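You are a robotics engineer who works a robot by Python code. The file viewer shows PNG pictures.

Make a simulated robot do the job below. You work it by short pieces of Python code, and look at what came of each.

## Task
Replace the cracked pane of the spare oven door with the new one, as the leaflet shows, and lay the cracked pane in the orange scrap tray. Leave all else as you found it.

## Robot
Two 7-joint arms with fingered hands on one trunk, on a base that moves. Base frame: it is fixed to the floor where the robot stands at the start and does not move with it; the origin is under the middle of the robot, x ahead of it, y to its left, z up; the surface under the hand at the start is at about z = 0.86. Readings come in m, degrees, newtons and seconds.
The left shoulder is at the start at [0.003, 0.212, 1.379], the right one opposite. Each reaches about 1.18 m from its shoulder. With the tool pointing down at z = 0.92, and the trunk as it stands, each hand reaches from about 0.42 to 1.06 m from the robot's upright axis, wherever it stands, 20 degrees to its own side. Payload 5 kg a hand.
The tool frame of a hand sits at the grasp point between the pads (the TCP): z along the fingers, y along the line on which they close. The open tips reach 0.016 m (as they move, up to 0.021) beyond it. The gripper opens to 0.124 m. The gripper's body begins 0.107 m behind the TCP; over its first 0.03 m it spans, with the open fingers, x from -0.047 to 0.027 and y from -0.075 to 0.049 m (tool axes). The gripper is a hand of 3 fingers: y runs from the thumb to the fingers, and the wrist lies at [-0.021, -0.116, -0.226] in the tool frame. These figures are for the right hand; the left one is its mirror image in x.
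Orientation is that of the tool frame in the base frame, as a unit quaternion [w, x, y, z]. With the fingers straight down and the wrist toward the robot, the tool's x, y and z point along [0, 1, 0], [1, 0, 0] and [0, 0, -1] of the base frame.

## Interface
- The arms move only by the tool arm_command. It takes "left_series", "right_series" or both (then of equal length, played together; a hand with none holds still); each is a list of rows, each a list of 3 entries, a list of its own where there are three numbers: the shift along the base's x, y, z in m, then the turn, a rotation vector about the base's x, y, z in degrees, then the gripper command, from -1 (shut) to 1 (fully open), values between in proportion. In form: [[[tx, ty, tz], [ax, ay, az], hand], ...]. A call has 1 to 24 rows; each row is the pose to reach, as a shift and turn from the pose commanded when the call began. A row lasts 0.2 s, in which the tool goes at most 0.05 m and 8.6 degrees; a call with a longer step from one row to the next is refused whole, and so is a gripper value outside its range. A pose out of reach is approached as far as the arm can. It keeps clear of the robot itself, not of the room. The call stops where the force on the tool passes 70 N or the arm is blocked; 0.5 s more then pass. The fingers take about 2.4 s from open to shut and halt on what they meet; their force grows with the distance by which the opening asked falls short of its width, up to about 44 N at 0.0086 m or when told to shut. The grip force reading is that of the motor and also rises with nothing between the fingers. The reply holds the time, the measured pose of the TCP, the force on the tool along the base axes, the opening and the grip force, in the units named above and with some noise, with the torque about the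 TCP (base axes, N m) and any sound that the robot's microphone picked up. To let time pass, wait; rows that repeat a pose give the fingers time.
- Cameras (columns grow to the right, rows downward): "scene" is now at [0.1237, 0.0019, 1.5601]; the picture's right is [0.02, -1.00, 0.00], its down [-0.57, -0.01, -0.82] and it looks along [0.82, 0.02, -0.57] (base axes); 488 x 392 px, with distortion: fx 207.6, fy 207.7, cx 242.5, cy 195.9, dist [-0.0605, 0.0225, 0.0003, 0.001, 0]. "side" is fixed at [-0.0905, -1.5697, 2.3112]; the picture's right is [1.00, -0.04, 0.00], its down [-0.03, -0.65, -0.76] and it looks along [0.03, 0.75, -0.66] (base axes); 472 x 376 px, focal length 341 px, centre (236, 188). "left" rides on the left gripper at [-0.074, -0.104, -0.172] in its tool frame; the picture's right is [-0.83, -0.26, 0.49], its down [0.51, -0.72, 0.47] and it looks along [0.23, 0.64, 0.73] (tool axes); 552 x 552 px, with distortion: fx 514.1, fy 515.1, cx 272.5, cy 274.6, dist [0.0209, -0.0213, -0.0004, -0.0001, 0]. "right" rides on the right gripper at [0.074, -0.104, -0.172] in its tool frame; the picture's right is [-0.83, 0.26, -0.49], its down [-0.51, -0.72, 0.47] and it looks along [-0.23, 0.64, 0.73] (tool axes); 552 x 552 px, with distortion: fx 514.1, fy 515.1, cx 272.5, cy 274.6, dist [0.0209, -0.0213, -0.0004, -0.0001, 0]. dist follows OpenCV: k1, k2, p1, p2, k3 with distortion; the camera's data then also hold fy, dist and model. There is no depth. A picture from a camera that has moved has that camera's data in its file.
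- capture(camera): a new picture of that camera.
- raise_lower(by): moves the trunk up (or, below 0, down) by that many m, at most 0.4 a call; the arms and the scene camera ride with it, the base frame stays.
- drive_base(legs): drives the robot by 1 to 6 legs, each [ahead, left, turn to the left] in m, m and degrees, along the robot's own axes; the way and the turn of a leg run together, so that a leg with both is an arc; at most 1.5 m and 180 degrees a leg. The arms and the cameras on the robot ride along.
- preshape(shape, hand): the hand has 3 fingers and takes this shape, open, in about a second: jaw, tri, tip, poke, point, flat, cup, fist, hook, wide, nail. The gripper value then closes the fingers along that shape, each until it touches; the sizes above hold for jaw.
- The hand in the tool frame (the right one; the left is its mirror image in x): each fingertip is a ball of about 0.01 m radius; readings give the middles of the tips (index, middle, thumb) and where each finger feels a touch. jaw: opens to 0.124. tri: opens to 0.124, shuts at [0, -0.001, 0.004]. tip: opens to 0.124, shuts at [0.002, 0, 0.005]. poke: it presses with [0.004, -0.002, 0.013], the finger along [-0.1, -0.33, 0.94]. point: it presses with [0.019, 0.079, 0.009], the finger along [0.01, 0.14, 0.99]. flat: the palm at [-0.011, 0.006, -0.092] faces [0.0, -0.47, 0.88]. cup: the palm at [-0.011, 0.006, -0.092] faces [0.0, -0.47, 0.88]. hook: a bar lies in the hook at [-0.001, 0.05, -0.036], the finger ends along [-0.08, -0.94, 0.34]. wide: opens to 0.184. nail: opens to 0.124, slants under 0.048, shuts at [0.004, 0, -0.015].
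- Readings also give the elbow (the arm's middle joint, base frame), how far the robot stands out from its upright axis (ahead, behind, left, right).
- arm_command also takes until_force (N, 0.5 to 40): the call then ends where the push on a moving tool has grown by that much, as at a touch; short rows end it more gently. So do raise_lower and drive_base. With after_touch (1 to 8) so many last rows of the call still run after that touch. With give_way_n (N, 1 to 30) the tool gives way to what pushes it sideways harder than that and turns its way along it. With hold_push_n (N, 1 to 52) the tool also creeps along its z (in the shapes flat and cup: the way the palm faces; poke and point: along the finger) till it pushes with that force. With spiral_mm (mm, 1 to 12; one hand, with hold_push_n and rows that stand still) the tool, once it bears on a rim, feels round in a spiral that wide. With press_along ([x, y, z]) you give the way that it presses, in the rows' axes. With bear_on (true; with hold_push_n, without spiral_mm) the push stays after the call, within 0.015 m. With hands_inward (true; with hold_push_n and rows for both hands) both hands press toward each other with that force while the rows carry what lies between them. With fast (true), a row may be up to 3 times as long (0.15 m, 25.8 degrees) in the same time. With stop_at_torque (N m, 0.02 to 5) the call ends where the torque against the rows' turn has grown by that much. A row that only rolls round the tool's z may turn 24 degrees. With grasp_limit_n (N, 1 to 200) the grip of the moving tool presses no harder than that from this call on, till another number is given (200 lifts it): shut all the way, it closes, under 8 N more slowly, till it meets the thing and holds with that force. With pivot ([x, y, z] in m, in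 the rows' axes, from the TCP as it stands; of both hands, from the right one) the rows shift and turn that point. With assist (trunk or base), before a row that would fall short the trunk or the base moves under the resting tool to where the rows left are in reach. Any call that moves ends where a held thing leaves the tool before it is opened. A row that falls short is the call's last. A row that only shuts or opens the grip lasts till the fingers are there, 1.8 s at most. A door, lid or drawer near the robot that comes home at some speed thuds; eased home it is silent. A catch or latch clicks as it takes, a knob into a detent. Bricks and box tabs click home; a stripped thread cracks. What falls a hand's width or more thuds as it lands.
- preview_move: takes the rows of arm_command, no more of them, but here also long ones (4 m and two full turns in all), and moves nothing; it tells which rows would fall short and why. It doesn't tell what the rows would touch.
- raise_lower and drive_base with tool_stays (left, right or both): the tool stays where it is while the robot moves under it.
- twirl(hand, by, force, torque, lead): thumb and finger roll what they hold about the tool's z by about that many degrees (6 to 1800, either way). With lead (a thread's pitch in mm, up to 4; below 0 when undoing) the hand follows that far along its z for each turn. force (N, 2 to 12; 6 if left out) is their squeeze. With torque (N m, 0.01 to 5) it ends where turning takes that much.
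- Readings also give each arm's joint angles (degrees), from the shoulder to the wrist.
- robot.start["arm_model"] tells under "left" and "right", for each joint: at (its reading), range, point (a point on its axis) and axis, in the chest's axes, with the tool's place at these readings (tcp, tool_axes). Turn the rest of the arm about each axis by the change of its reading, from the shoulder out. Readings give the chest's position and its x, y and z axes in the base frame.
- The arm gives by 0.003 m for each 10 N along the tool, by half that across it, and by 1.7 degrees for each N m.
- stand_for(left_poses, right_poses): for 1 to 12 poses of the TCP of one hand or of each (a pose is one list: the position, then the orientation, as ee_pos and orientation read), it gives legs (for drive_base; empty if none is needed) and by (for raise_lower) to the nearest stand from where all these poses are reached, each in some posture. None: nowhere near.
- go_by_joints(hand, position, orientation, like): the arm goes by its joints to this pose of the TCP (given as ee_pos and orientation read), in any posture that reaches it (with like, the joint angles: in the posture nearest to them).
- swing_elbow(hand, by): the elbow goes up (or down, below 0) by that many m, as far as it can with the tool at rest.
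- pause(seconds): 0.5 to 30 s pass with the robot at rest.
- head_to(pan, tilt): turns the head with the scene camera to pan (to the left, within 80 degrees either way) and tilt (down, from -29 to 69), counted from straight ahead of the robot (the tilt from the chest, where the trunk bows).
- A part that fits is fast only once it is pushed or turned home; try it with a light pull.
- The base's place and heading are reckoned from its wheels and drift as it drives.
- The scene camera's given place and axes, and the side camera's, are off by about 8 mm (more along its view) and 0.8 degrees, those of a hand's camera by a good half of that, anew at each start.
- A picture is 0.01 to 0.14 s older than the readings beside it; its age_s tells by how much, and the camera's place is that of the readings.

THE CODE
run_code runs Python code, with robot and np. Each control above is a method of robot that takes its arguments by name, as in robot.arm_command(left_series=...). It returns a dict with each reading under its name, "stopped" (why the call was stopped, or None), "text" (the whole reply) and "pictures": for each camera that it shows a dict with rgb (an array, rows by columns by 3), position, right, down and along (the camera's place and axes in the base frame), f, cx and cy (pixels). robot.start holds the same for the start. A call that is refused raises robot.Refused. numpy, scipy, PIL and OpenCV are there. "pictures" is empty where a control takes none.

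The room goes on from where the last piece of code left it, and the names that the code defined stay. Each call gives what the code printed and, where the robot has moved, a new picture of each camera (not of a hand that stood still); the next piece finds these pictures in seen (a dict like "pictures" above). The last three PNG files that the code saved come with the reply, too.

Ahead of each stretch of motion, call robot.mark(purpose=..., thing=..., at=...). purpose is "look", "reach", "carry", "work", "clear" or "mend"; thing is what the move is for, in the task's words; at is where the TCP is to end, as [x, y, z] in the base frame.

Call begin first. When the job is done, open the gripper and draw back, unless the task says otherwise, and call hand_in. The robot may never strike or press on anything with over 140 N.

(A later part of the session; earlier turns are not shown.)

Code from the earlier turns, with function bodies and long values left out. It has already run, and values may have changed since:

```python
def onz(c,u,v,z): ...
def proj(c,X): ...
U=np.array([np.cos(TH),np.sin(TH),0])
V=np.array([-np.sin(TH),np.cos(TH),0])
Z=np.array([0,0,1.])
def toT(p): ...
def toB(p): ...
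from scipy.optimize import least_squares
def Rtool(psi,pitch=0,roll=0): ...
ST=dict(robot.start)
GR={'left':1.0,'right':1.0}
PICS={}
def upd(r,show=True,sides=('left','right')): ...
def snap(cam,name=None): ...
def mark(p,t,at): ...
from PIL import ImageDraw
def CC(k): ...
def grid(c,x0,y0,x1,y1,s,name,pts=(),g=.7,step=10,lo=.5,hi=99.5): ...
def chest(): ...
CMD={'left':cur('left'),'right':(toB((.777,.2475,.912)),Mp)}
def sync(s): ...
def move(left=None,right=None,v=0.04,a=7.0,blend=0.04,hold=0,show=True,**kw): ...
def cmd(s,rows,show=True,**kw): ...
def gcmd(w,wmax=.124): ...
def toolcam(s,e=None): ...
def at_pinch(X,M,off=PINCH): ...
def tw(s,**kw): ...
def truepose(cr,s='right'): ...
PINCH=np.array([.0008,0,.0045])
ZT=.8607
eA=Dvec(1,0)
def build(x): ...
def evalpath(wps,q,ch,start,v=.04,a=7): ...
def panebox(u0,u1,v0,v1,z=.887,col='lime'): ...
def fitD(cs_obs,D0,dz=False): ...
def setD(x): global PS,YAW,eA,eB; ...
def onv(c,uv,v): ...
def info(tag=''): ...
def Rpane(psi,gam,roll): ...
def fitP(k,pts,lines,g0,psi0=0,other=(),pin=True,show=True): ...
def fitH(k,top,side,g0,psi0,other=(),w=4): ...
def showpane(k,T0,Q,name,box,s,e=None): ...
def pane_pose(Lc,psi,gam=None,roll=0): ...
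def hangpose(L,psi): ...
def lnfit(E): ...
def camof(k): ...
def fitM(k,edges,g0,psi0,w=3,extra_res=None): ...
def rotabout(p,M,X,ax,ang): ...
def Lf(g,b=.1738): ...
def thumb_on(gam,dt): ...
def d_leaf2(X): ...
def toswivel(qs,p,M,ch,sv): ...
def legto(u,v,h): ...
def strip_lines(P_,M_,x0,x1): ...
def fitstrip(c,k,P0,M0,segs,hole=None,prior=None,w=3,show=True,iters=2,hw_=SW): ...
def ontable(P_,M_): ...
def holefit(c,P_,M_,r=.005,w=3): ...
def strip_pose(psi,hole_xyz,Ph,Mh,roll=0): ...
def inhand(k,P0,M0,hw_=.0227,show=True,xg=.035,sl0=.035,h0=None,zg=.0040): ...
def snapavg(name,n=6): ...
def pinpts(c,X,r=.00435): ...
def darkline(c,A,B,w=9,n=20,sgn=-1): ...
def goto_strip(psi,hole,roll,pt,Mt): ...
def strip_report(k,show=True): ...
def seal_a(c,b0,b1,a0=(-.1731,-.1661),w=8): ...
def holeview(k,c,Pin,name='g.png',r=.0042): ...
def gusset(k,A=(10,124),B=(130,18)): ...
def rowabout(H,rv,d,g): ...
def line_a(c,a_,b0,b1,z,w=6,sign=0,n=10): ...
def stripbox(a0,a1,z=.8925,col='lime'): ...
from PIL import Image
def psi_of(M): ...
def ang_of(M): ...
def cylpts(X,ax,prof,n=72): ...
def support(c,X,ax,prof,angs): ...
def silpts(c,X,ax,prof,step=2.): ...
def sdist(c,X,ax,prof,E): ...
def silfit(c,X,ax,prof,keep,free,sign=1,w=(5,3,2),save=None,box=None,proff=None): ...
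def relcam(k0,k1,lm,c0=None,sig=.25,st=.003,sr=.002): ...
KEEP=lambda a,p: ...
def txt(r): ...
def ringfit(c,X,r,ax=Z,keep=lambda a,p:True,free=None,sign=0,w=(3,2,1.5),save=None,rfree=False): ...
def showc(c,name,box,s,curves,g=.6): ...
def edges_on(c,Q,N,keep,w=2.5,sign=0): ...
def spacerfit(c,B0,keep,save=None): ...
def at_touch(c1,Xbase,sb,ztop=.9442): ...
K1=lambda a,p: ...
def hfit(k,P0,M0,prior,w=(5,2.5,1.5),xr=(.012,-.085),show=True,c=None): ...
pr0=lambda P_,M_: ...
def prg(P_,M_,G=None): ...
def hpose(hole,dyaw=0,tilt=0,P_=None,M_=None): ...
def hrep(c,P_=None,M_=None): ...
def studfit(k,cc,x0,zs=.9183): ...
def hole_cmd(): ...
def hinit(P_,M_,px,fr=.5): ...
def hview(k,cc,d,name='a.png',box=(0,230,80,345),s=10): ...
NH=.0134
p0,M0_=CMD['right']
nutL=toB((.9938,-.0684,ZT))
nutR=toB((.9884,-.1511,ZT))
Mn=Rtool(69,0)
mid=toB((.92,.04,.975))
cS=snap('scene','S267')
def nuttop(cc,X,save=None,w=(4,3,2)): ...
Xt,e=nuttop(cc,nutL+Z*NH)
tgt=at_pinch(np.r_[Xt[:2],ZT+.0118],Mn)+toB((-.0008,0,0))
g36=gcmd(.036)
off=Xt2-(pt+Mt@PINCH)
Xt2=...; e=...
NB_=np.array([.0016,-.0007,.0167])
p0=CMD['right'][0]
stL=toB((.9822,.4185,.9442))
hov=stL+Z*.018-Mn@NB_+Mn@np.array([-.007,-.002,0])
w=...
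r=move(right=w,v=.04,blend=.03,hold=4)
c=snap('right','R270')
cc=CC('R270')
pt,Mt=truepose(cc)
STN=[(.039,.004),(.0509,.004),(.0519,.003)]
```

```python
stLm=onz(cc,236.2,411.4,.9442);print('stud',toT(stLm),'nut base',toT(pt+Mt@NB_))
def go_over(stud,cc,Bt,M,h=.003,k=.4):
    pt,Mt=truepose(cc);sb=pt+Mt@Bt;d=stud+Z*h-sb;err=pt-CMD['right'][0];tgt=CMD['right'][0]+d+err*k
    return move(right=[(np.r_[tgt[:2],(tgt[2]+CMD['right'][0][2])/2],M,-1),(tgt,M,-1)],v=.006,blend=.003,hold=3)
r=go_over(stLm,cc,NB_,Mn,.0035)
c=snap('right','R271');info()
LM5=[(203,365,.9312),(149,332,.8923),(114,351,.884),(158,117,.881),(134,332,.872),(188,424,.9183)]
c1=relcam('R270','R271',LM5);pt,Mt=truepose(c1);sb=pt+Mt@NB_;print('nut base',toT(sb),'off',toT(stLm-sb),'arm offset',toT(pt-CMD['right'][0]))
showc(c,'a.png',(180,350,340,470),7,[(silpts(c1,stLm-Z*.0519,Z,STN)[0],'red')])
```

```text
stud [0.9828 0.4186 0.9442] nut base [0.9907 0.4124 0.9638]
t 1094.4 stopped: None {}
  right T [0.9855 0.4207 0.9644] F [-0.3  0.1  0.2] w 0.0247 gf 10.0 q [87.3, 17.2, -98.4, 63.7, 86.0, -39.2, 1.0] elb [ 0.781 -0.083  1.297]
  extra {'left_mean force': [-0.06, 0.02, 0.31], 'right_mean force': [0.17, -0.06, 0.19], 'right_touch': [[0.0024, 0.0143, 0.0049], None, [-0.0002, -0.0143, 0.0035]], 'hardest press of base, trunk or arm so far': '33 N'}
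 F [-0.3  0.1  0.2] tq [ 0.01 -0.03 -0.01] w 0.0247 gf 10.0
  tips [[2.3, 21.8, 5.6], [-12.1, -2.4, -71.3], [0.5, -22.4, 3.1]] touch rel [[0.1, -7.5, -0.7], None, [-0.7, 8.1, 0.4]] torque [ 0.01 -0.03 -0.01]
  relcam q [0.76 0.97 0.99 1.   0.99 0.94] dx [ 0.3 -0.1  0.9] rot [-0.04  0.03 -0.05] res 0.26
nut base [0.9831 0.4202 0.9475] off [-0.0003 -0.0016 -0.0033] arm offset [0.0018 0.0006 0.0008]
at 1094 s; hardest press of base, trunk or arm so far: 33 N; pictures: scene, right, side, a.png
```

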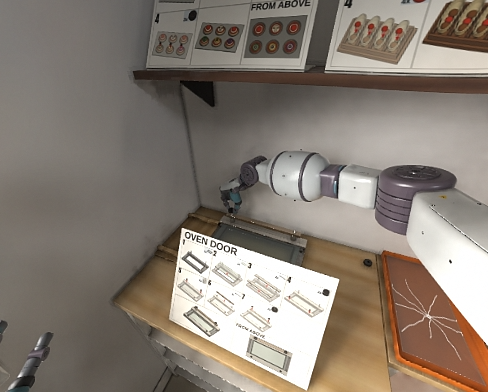

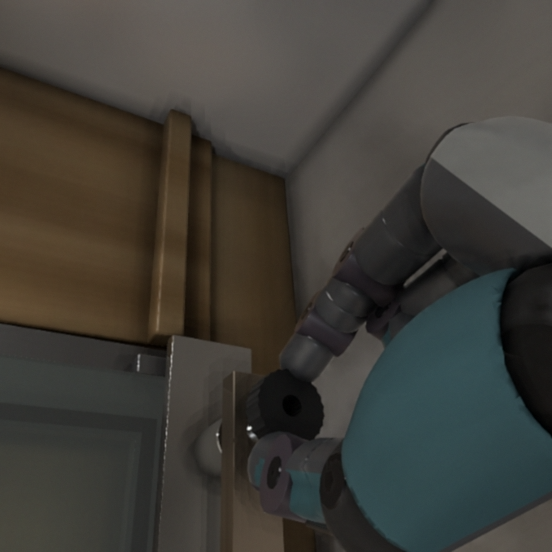

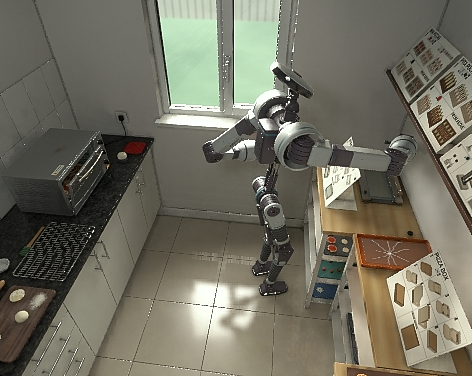

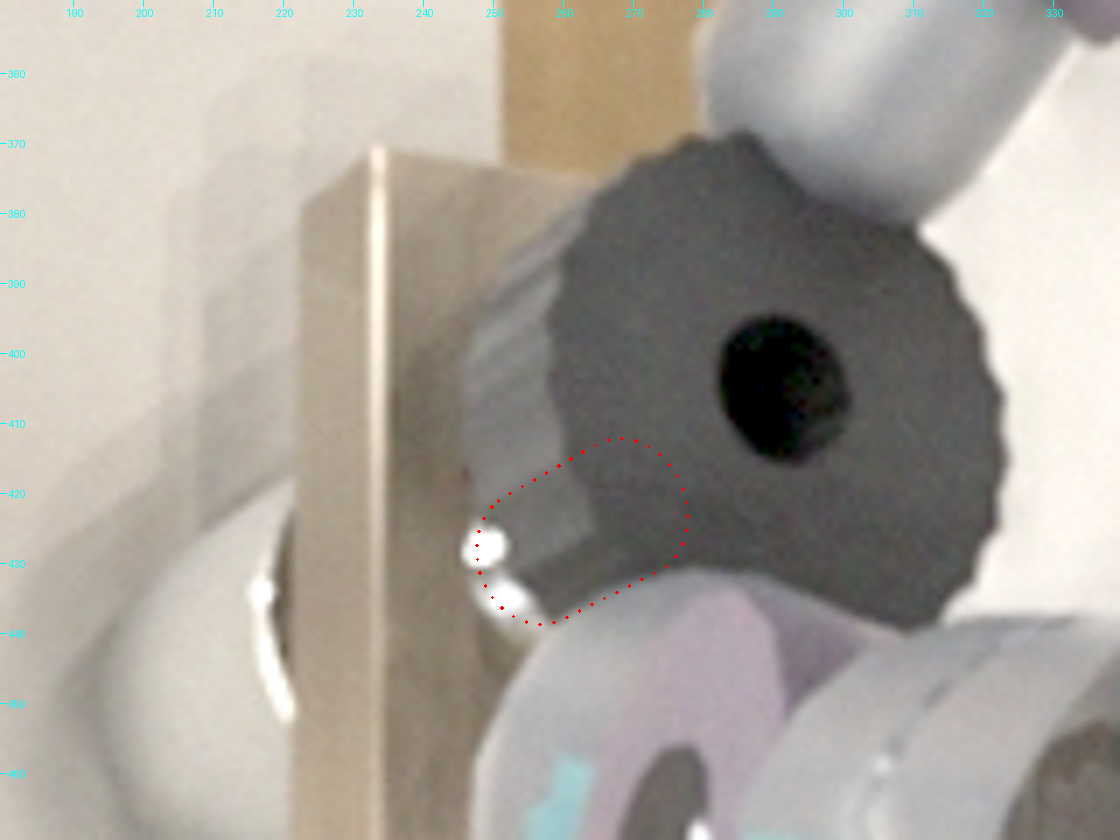

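```python
rows=[[toB((a_*.001,b_*.001,0)),[0,0,0],-1] for a_,b_ in((-.3,-1.2),(-.4,-2.0),(-.4,-2.0),(-.4,-2.0),(-.4,-2.0),(-.4,-2.0))]
r=cmd('right',rows,hold_push_n=2.5);txt(r);info()
c=snap('right','R272');c1=relcam('R270','R272',LM5);pt,Mt=truepose(c1);sb=pt+Mt@NB_;print('nut base',toT(sb),'off',toT(stLm-sb))
showc(c,'a.png',(180,350,340,470),7,[(silpts(c1,stLm-Z*.0519,Z,STN)[0],'red')])
```

```text
t 1096.0 stopped: None {}
  right T [0.9857 0.4175 0.9576] F [-0.4  0.2 -1. ] w 0.0247 gf 10.0 q [86.9, 17.3, -98.4, 63.7, 85.7, -38.9, 0.9] elb [ 0.78  -0.085  1.294]
  extra {'left_mean force': [0.01, 0.03, 0.05], 'right_mean force': [0.0, -0.04, -0.23], 'right_touch': [[0.0013, 0.0147, 0.0047], None, [0.0001, -0.0137, 0.0043]], 'hardest press of base, trunk or arm so far': '33 N'}
['clock: 1096.0', 'hardest press of base, trunk or arm so far: 33 N']
 F [-0.4  0.2 -1. ] tq [ 0.    0.   -0.03] w 0.0247 gf 10.0
  tips [[2.3, 21.8, 5.6], [-12.1, -2.4, -71.3], [0.5, -22.4, 3.1]] touch rel [[-1.0, -7.1, -0.9], None, [-0.4, 8.7, 1.2]] torque [ 0.    0.   -0.03]
  relcam q [0.92 0.98 0.97 1.   0.99 0.95] dx [0.5 0.3 0.4] rot [-0.11  0.03 -0.09] res 0.49
nut base [0.983 0.418 0.941] off [-0.0002  0.0006  0.0032]
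at 1096 s; hardest press of base, trunk or arm so far: 33 N; pictures: scene, right, side, a.png
```

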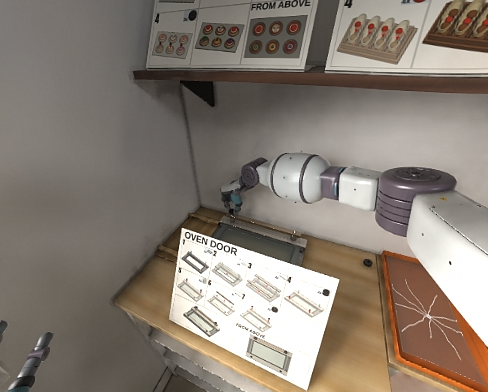

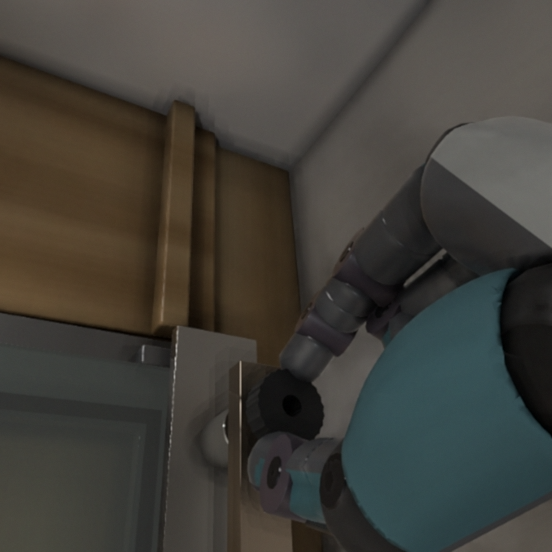

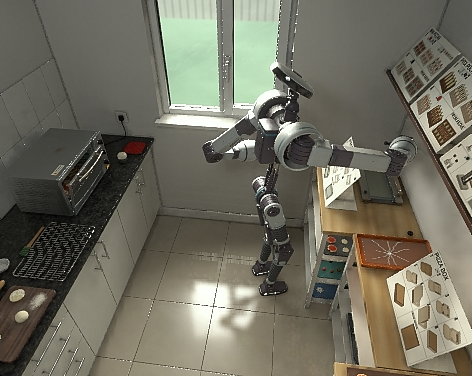

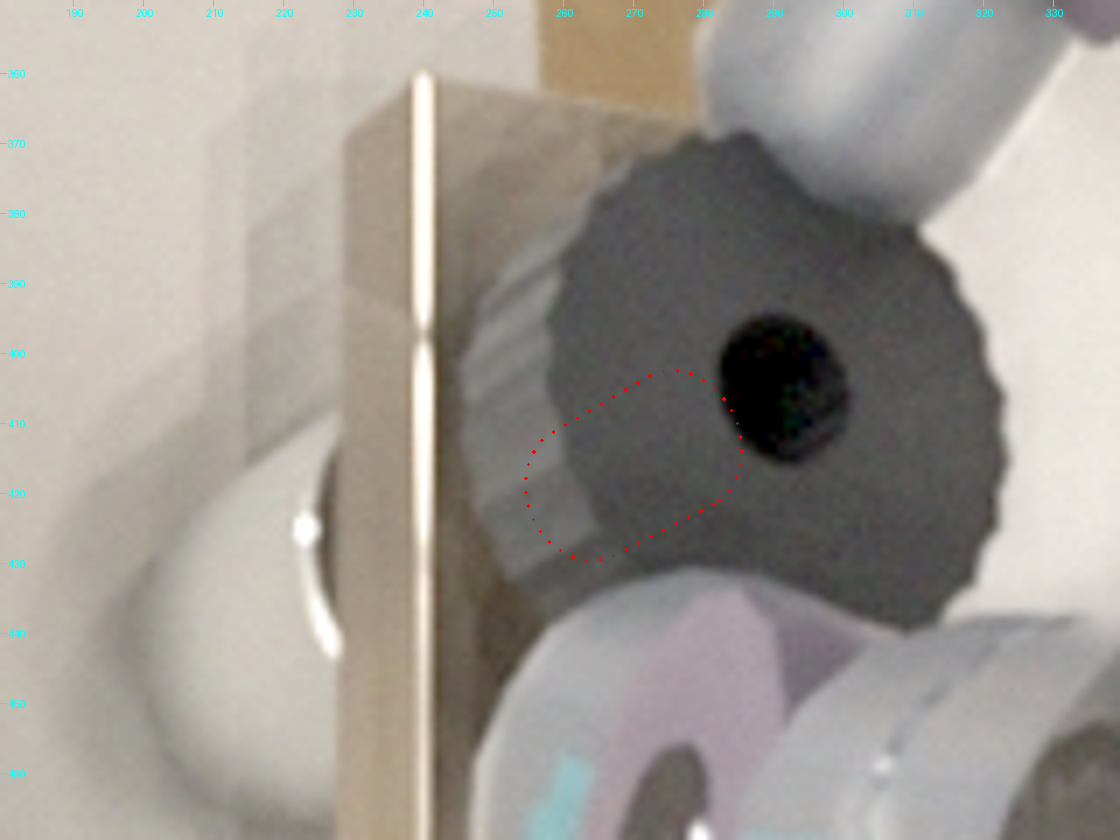

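```python
r=cmd('right',[[V*.0003-Z*z,[0,0,0],-1] for z in(.002,.004,.0055,.007,.0085,.010)],until_force=3);txt(r);info()
c=snap('right','R273');c1=relcam('R270','R273',LM5);pt,Mt=truepose(c1);sb=pt+Mt@NB_;print('tcp',toT(pt),'nut base',toT(sb),'off',toT(stLm-sb))
showc(c,'a.png',(210,350,340,470),8,[(proj(c1,cylpts(stLm,Z,[(0,.003)],16)),'red')],g=.45)
```

```text
t 1097.9 stopped: stopped in row 6 (right hand): the force on the tool changed by as much as was asked; the commanded pose now lies on the row's line, as far along as the tool got {}
  right T [0.9848 0.4183 0.9509] F [ 0.7  0.7 -0.1] w 0.025 gf 10.2 q [86.3, 17.2, -98.2, 63.4, 85.4, -38.7, 0.7] elb [ 0.777 -0.082  1.288]
  extra {'right_touch': [[0.0018, 0.0142, 0.0047], None, [0.001, -0.014, 0.0038]], 'hardest press of base, trunk or arm so far': '33 N'}
['clock: 1097.9', 'hardest press of base, trunk or arm so far: 33 N', "stopped in row 6 (right hand): the force on the tool changed by as much as was asked; the commanded pose now lies on the row's line, as far along as the tool got"]
 F [ 0.7  0.7 -0.1] tq [0.03 0.02 0.  ] w 0.025 gf 10.2
  tips [[2.3, 21.8, 5.6], [-12.1, -2.4, -71.3], [0.5, -22.4, 3.1]] touch rel [[-0.5, -7.6, -0.9], None, [0.5, 8.4, 0.7]] torque [0.03 0.02 0.  ]
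  relcam q [0.79 0.95 0.93 0.99 0.99 0.95] dx [ 0.  -0.1  0.1] rot [-0.07  0.08 -0.04] res 0.93
tcp [0.9847 0.4183 0.951 ] nut base [0.9829 0.4181 0.9343] off [-0.0002  0.0005  0.0099]
at 1098 s; hardest press of base, trunk or arm so far: 33 N; pictures: scene, right, side, a.png
```

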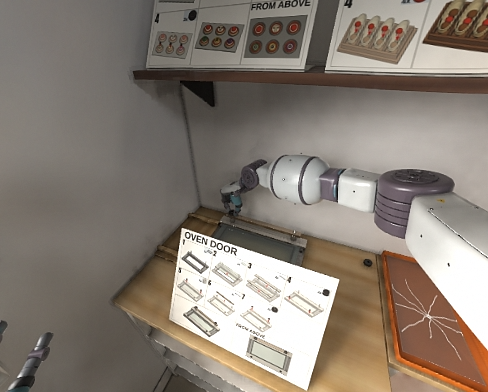

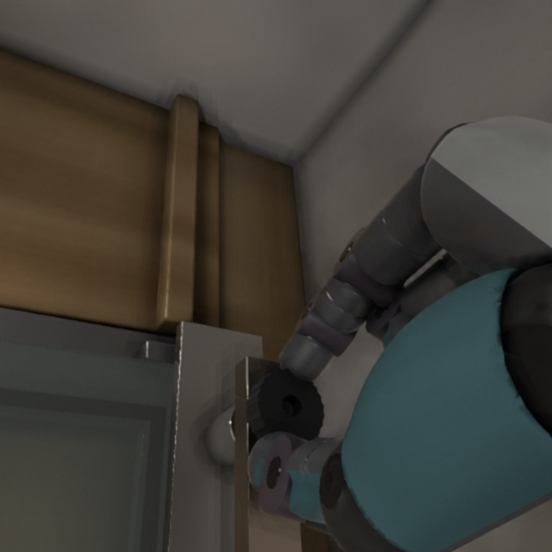

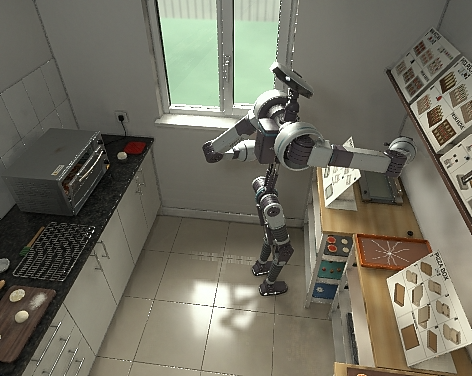

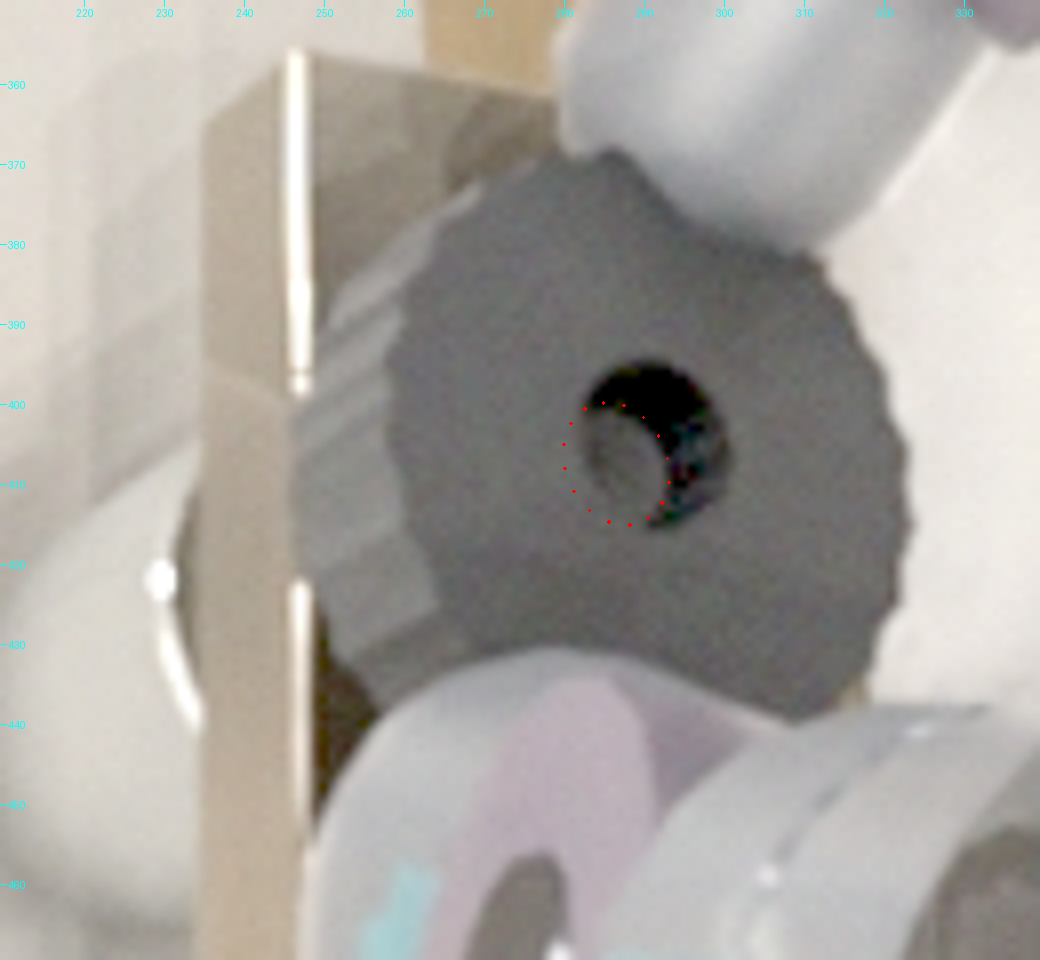

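```python
mark('work','left knurled nut',CMD['right'][0]-Z*.0035);g32=gcmd(.032)
d=M69=Mn@np.array([.0007,-.0005,0])
r=cmd('right',[[[0,0,0],[0,0,0],g32],[d-Z*.002,[0,0,0],g32],[d-Z*.0036,[0,0,0],g32]])
r=tw('right',by=900,force=6);txt(r)
c=snap('right','R274');c1=relcam('R270','R274',LM5);pt,Mt=truepose(c1);print('tcp',toT(pt),'stud in tool',Mt.T@(stLm-pt))
showc(c,'a.png',(210,350,340,470),8,[(proj(c1,cylpts(stLm,Z,[(0,.003)],16)),'red')],g=.45)
```

```text
t 1100.3 stopped: None {}
  right T [0.9835 0.4182 0.9467] F [ 0.1 -0.5  0.3] w 0.0325 gf 0.1 q [86.0, 17.2, -98.2, 63.3, 85.1, -38.5, 0.7] elb [ 0.779 -0.084  1.289]
  extra {'hardest press of base, trunk or arm so far': '33 N'}
t 1111.4 stopped: it turns too hard, or the strokes slip, at about 0.19 N m {}
  right T [0.9831 0.4177 0.9466] F [-0.6  0.5 -1. ] w 0.0305 gf 0.0 q [86.0, 17.2, -98.2, 63.4, 85.1, -38.5, 0.8] elb [ 0.781 -0.085  1.291]
  extra {'left_mean force': [-0.18, 0.13, 0.09], 'right_mean force': [0.64, 1.41, 0.49], 'hardest press of base, trunk or arm so far': '33 N', 'fingers rolled': 161.0, 'strokes': 4}
  tips [[0.0023, 0.0261, 0.0057], [-0.0115, -0.0022, -0.0609], [0.0003, -0.027, 0.0023]]
['clock: 1111.4', 'hardest press of base, trunk or arm so far: 33 N', 'fingers rolled: 161.0', 'strokes: 4', 'stopped: it turns too hard, or the strokes slip, at about 0.19 N m']
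  relcam q [0.76 0.96 0.95 1.   0.99 0.94] dx [-0.   0.3 -1.4] rot [-0.05  0.03  0.02] res 1.36
tcp [0.9836 0.418  0.9456] stud in tool [0.0009 0.0003 0.0014]
at 1111 s; hardest press of base, trunk or arm so far: 33 N; pictures: scene, right, side, a.png
```

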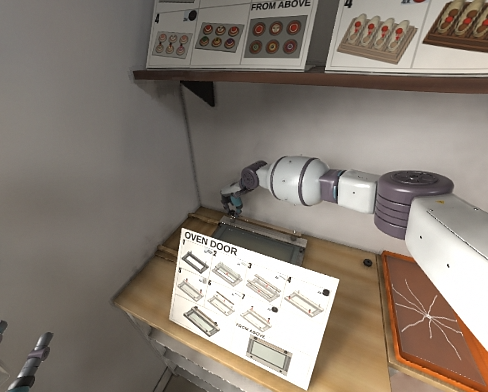

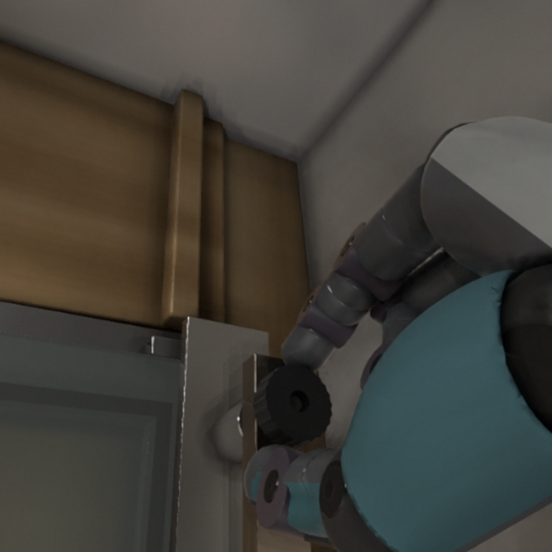

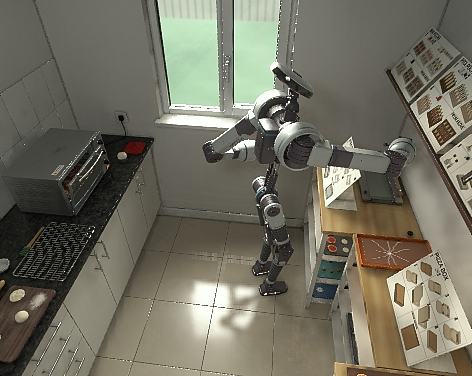

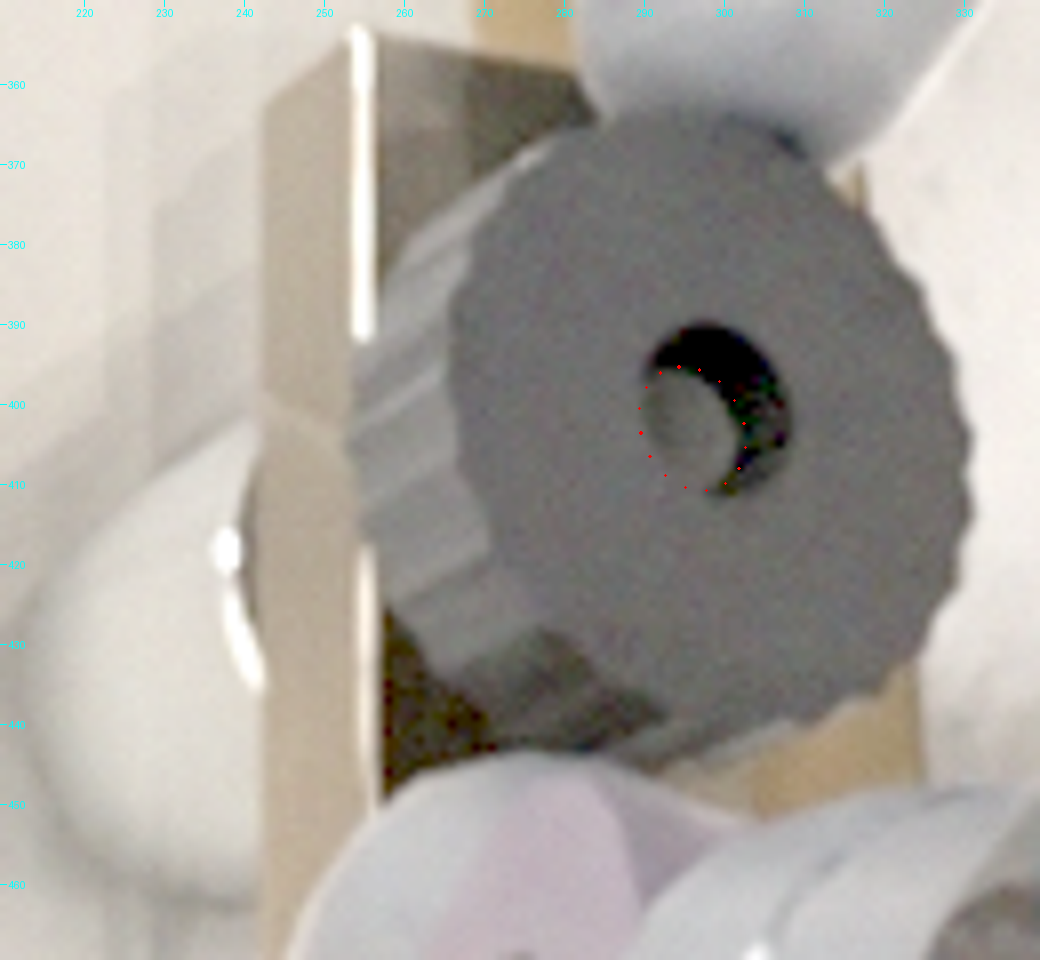

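```python
def nutfit(k,cam,X0,keep,save=None):
    "nut pose in the frame of cam: centre of top face, tilt; outline + bore"
    x=np.r_[X0,0,0];prof=[(-NH,.0143),(0,.0143)]
    mk=lambda x:(x[:3],np.array([x[3],x[4],1.]))
    for w_ in(4,2.5):
        Q,N=silpts(cam,*mk(x),prof,1.5);E,S=edges_on(cam,Q,N,keep,w_,sign=1);Q,N=silpts(cam,*mk(x),[(0,.0042),(1e-5,.0042)],1.);Eh,S=edges_on(cam,Q,N,lambda a,p:(a>225 or a<70),min(w_,2.5),sign=1)
        s=least_squares(lambda x:np.r_[sdist(cam,*mk(x),prof,E)/2,sdist(cam,*mk(x),[(0,.0042),(1e-5,.0042)],Eh),(x[2]-X0[2])/.001],x,x_scale=[.001]*3+[.03]*2,loss='soft_l1',f_scale=.4);x=s.x
    print(k,'top',toT(x[:3]),'tilt',np.degrees(toT([x[3],x[4],0])[:2]).round(1),'res',np.median(np.abs(s.fun)).round(2));return x,np.vstack([E,Eh])
KN=lambda a,p:(150<a<240 or a>315 or a<45)
c73=relcam('R270','R273',LM5)
x73,E=nutfit('R273',c73,onz(c73,291.5,405,.9477),KN)
x74,E=nutfit('R274',c1,onz(c1,299.2,400.3,.9472),KN)
ks=[k for k in ['R%d'%i for i in range(8,22)] if k in PICS]+['R273','R274'];ims=[]
for k in ks:
    a=PICS[k]['rgb'][340:470,220:350].astype(float);l,h=np.percentile(a,.5),np.percentile(a,97);a=np.clip((a-l)/(h-l),0,1)**.5*255
    im=Image.fromarray(a.astype(np.uint8)).resize((325,325),Image.BICUBIC);st=PICS[k].get('st');ImageDraw.Draw(im).text((3,3),k+' t=%s'%(st['clock'] if st else ''),fill='red');ims.append(im)
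W=Image.new('RGB',(325*6,325*3))
for i,im in enumerate(ims[:18]): W.paste(im,(325*(i%6),325*(i//6)))
W.save('a.png')
```

```text
relcam q [0.79 0.95 0.93 0.99 0.99 0.95] dx [ 0.  -0.1  0.1] rot [-0.07  0.08 -0.04] res 0.93
R273 top [0.9839 0.4192 0.9461] tilt [-4.6  2.4] res 0.26
R274 top [0.9845 0.4199 0.9439] tilt [-4.3  0.4] res 0.29
at 1111 s; hardest press of base, trunk or arm so far: 33 N; pictures: a.png
```

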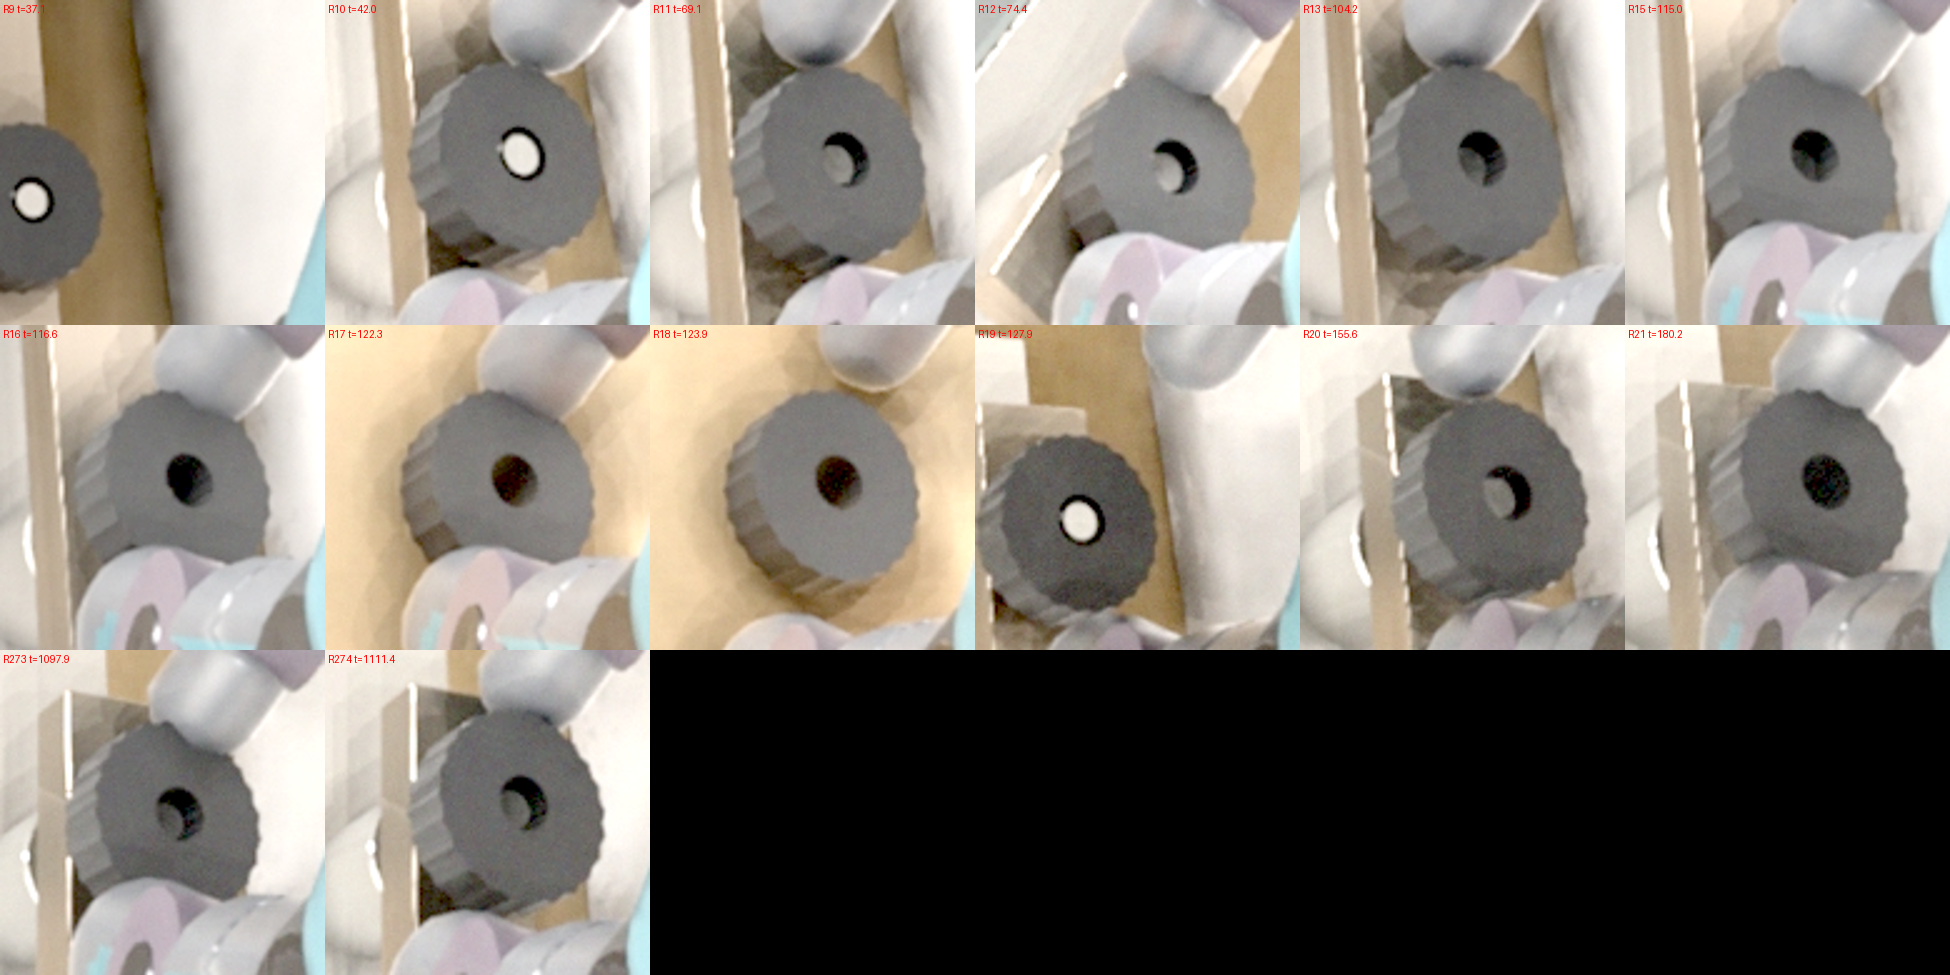

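```python
r=cmd('right',[[Z*.001,[0,0,0],gcmd(.031)]]*2)
r=tw('right',by=700,force=8);txt(r)
c=snap('right','R275');c1=relcam('R270','R275',LM5);pt,Mt=truepose(c1);print('tcp',toT(pt),'stud in tool',Mt.T@(stLm-pt))
showc(c,'a.png',(210,350,340,470),8,[(proj(c1,cylpts(stLm,Z,[(0,.003)],16)),'red')],g=.45)
```

```text
t 1112.0 stopped: None {}
  right T [0.9828 0.418  0.9484] F [-0.7 -1.3  0. ] w 0.0308 gf 0.1 q [86.1, 17.3, -98.2, 63.5, 85.1, -38.5, 0.9] elb [ 0.781 -0.085  1.289]
  extra {'hardest press of base, trunk or arm so far': '33 N'}
t 1138.6 stopped: None {}
  right T [0.9834 0.4194 0.9475] F [ 0.  -0.1  0. ] w 0.0337 gf 0.1 q [86.0, 17.2, -98.2, 63.4, 85.1, -38.5, 0.8] elb [ 0.781 -0.085  1.289]
  extra {'left_mean force': [0.04, 0.11, -0.1], 'right_mean force': [1.55, 1.8, 0.15], 'hardest press of base, trunk or arm so far': '33 N', 'fingers rolled': 514.0, 'strokes': 12}
  tips [[0.0016, 0.0258, 0.0048], [-0.0127, -0.0046, -0.0609], [0.0003, -0.027, 0.0023]]
['clock: 1138.6', 'hardest press of base, trunk or arm so far: 33 N', 'fingers rolled: 514.0', 'strokes: 12']
  relcam q [0.87 0.97 0.96 1.   0.99 0.93] dx [-0.6  2.2  0.3] rot [-0.35 -0.09 -0.16] res 1.61
tcp [0.9829 0.4183 0.9486] stud in tool [0.0002 0.0003 0.0043]
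at 1139 s; hardest press of base, trunk or arm so far: 33 N; pictures: scene, right, side, a.png
```

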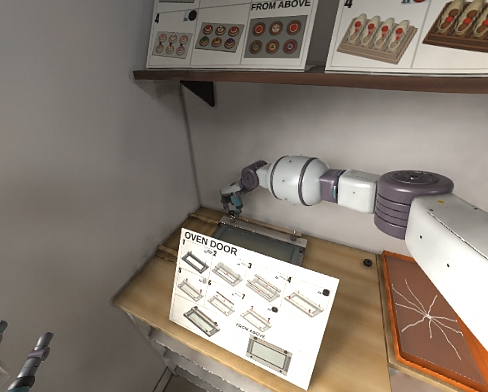

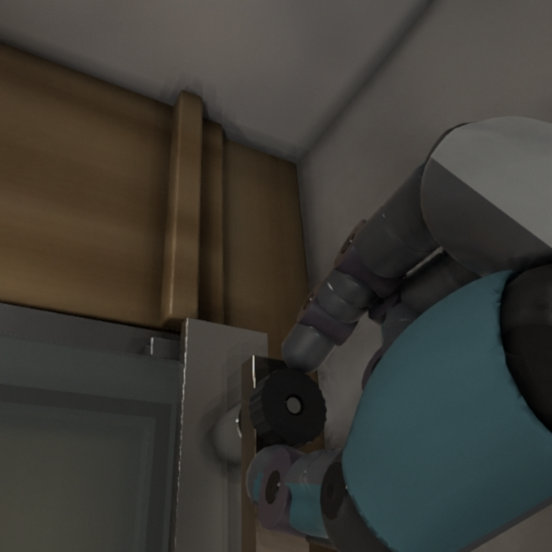

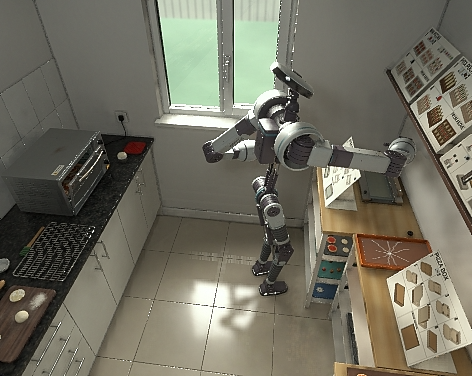

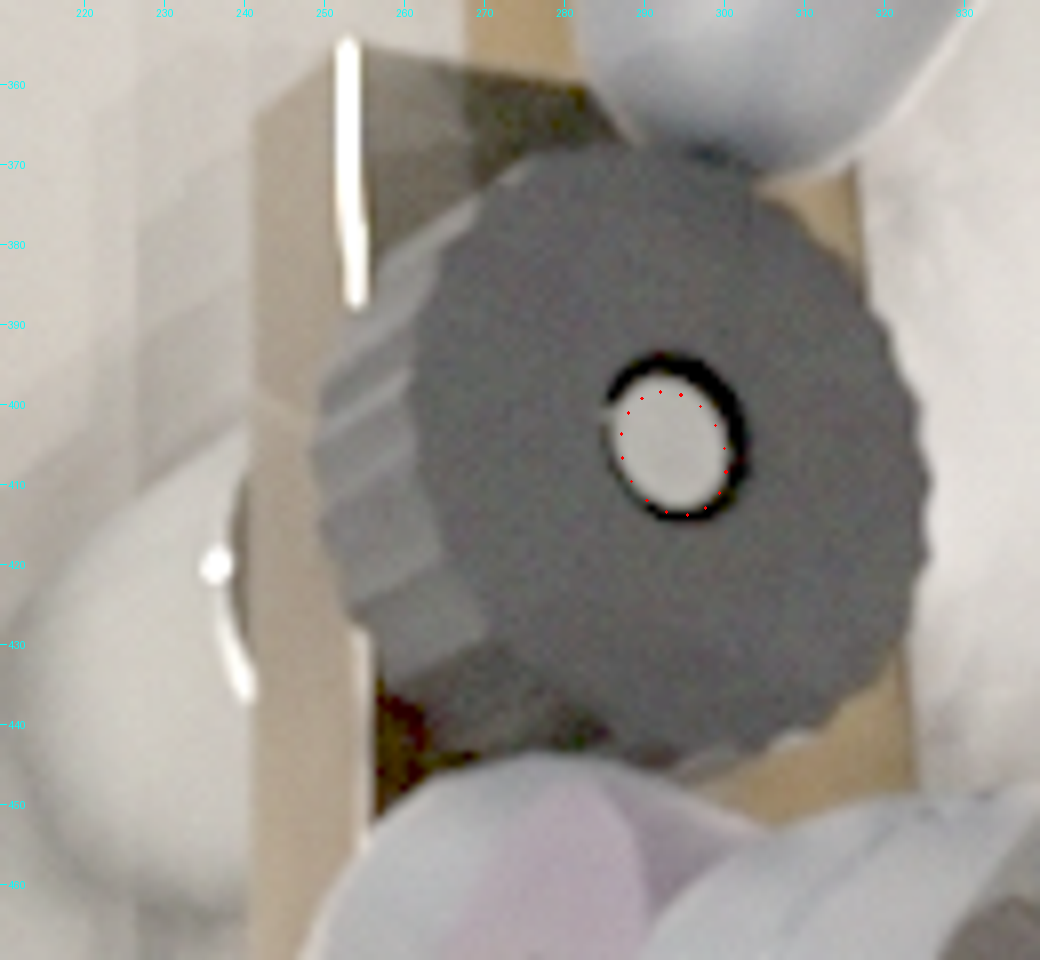

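```python
r=tw('right',by=400,force=10);txt(r)
c=snap('right','R276')
def flush(k,guess):
    "offset in px between the stud's flat tip and the nut's bore, and the depth it means"
    c_=dict(toolcam('right'),rgb=PICS[k]['rgb']);X=onz(c_,*guess,.003)
    A,e1,n,r1=silfit(c_,X,[0,0,1],[(0,.0031),(1e-5,.0031)],lambda a,p:True,[[1,0,0],[0,1,0]],sign=-1,w=(2.5,1.5))
    B,e2,n,r2=silfit(c_,A,[0,0,1],[(0,.0042),(1e-5,.0042)],lambda a,p:(a>215 or a<110),[[1,0,0],[0,1,0]],sign=1,w=(2,1.5))
    d=proj(c_,B)[0]-proj(c_,A)[0];v=proj(c_,A-[0,0,.001])[0]-proj(c_,A)[0];print(k,'tip',proj(c_,A)[0].round(1),'offset px',d.round(2),'depth mm %.2f'%(d@v/(v@v)),round(e1,2),round(e2,2))
flush('R10',(297.5,401.5));flush('R19',(262,418));flush('R275',(293.5,404.7));flush('R276',(293.5,404.7))
grid(c,210,350,340,470,8,'a.png',g=.45)
```

```text
t 1151.7 stopped: it turns too hard, or the strokes slip, at about 0.35 N m {}
  right T [0.9836 0.4193 0.9474] F [-0.1  0.7 -0.6] w 0.0312 gf 0.0 q [86.0, 17.2, -98.2, 63.4, 85.1, -38.5, 0.8] elb [ 0.781 -0.085  1.289]
  extra {'left_mean force': [-0.06, -0.19, 0.02], 'right_mean force': [0.82, 0.9, 0.42], 'hardest press of base, trunk or arm so far': '33 N', 'fingers rolled': 184.0, 'strokes': 5}
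  tips [[0.0016, 0.0258, 0.0048], [-0.0124, -0.0032, -0.0617], [-0.0011, -0.0268, 0.0043]]
['clock: 1151.7', 'hardest press of base, trunk or arm so far: 33 N', 'fingers rolled: 184.0', 'strokes: 5', 'stopped: it turns too hard, or the strokes slip, at about 0.35 N m']
R10 tip [298.  401.4] offset px [ 0.45 -0.42] depth mm 0.39 0.15 0.06
R19 tip [262.1 417.7] offset px [-0.98  0.49] depth mm -0.75 0.62 0.69
R275 tip [293.3 404.7] offset px [ 1.04 -0.66] depth mm 0.81 0.17 0.18
R276 tip [293.1 404. ] offset px [ 0.37 -0.14] depth mm 0.26 0.18 0.16
at 1152 s; hardest press of base, trunk or arm so far: 33 N; pictures: scene, side, a.png
```

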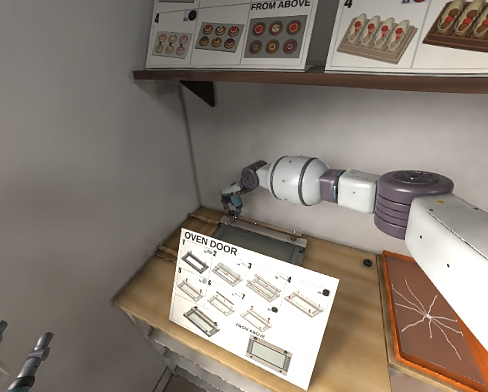

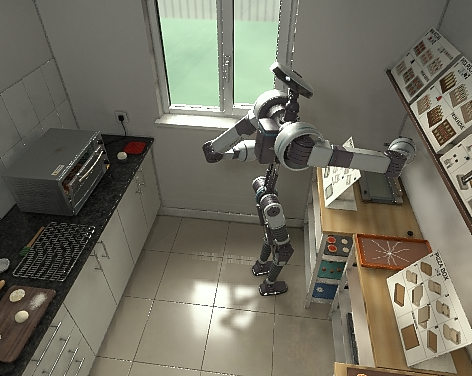

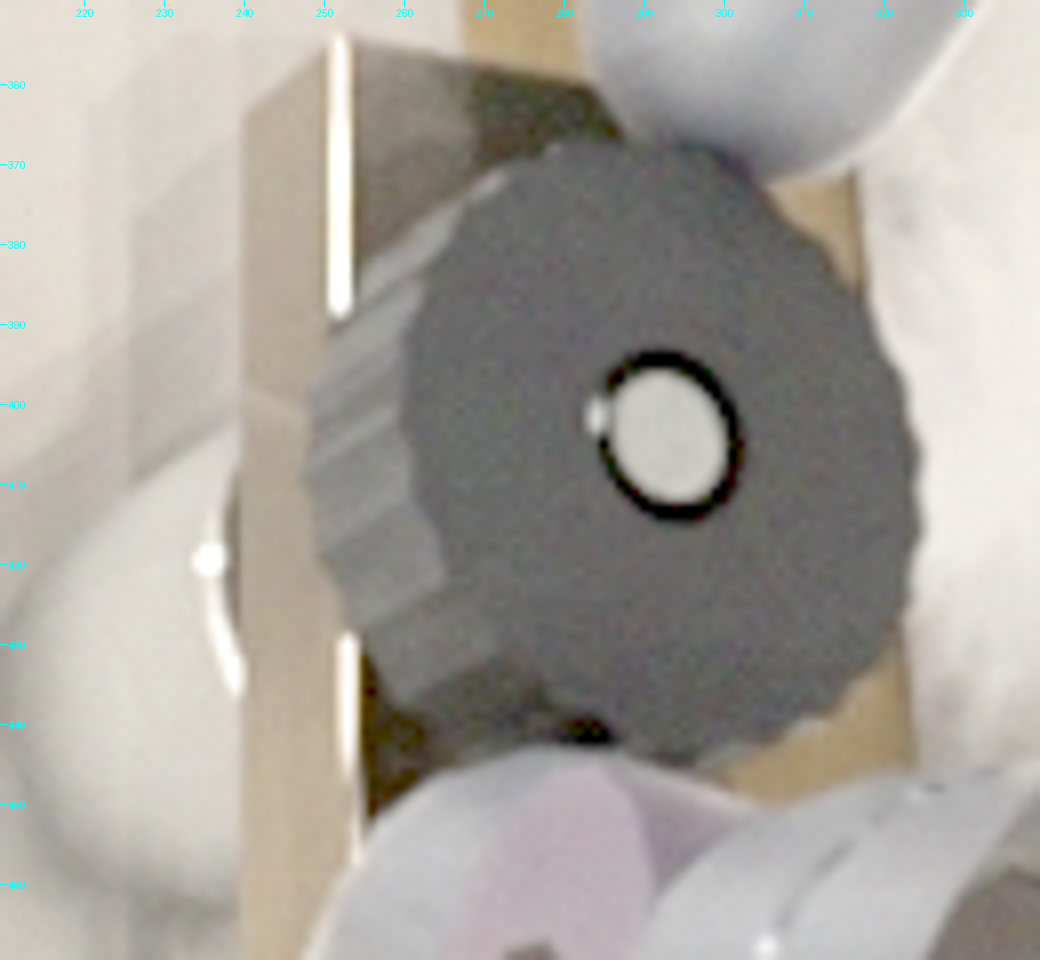

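```python
def flush(k,guess,z=.003):
    c_=dict(toolcam('right'),rgb=PICS[k]['rgb']);X=onz(c_,*guess,z)
    A,e1,n,r1=silfit(c_,X,[0,0,1],[(0,.0031),(1e-5,.0031)],lambda a,p:True,[[1,0,0],[0,1,0]],sign=-1,w=(2.5,1.5))
    B,e2,n,r2=silfit(c_,A,[0,0,1],[(0,.0042),(1e-5,.0042)],lambda a,p:(a>215 or a<110),[[1,0,0],[0,1,0]],sign=1,w=(2,1.5))
    d=proj(c_,B)[0]-proj(c_,A)[0];v=proj(c_,A-[0,0,.001])[0]-proj(c_,A)[0];print(k,'tip',proj(c_,A)[0].round(1),'offset px',d.round(2),'depth mm %.2f'%(d@v/(v@v)),round(e1,2),round(e2,2))
flush('R19',(262,418),.0265)
sync('right');p0=CMD['right'][0];g42=gcmd(.042);mark('clear','left knurled nut',p0+Z*.03)
hov=at_pinch(nutR+toB((0,-.0005,0))+Z*.028,Mn)
w=[(p0+Z*.006,Mn,g42),(p0+Z*.03-U*.003,Mn,g42),(toB((.975,.25,.985)),Mn,g42),(toB((.978,0,.975)),Mn,g42),(hov+Z*.035+V*.03-U*.004,Mn,g42),(hov+Z*.012,Mn,g42),(hov,Mn,g42)]
print(evalpath(w,np.array(ST['right_joint angles']),chest(),CMD['right'],v=.045))
mark('reach','right knurled nut',at_pinch(nutR+Z*.0118,Mn))
r=move(right=w,v=.04,blend=.02,hold=3,grasp_limit_n=10)
c=snap('right','R277');cc=CC('R277');info();pt,Mt=truepose(cc);print('cmd',toT(CMD['right'][0]),'true',toT(pt),ang_of(Mt))
grid(c,200,330,380,510,5,'a.png',[(*proj(cc,nutR+Z*NH)[0],'red')],g=.6)
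```

```text
R19 tip [261.7 417.9] offset px [ 0.59 -0.33] depth mm 0.53 0.2 0.16
(16, {'rear': (0.027, 'finger'), 'table': (0.064, 'palm')}, 40, [77, 71, -96, 88, 114, -35, -48], 105)
t 1156.0 stopped: None {}
  right T [ 0.9892 -0.1558  0.896 ] F [-1.1 -0.4  1.1] w 0.039 gf 0.0 q [76.1, 71.2, -95.4, 87.6, 114.4, -35.4, -49.3] elb [ 0.642 -0.504  1.31 ]
  extra {'left_mean force': [0.36, -0.23, 0.01], 'right_mean force': [0.26, 0.03, -0.36], 'hardest press of base, trunk or arm so far': '33 N'}
 F [-1.1 -0.4  1.1] tq [ 0.   -0.02  0.  ] w 0.039 gf 0.0
  tips [[0.8, 29.6, 5.0], [-11.7, -4.0, -56.6], [-0.5, -32.1, 3.6]] touch rel None torque [ 0.   -0.02  0.  ]
cmd [ 0.99   -0.1517  0.8937] true [ 0.9891 -0.1548  0.8956] (np.float64(69.1), array([-0.1,  0.1, -0. ]))
at 1156 s; hardest press of base, trunk or arm so far: 33 N; pictures: scene, right, side, a.png
```

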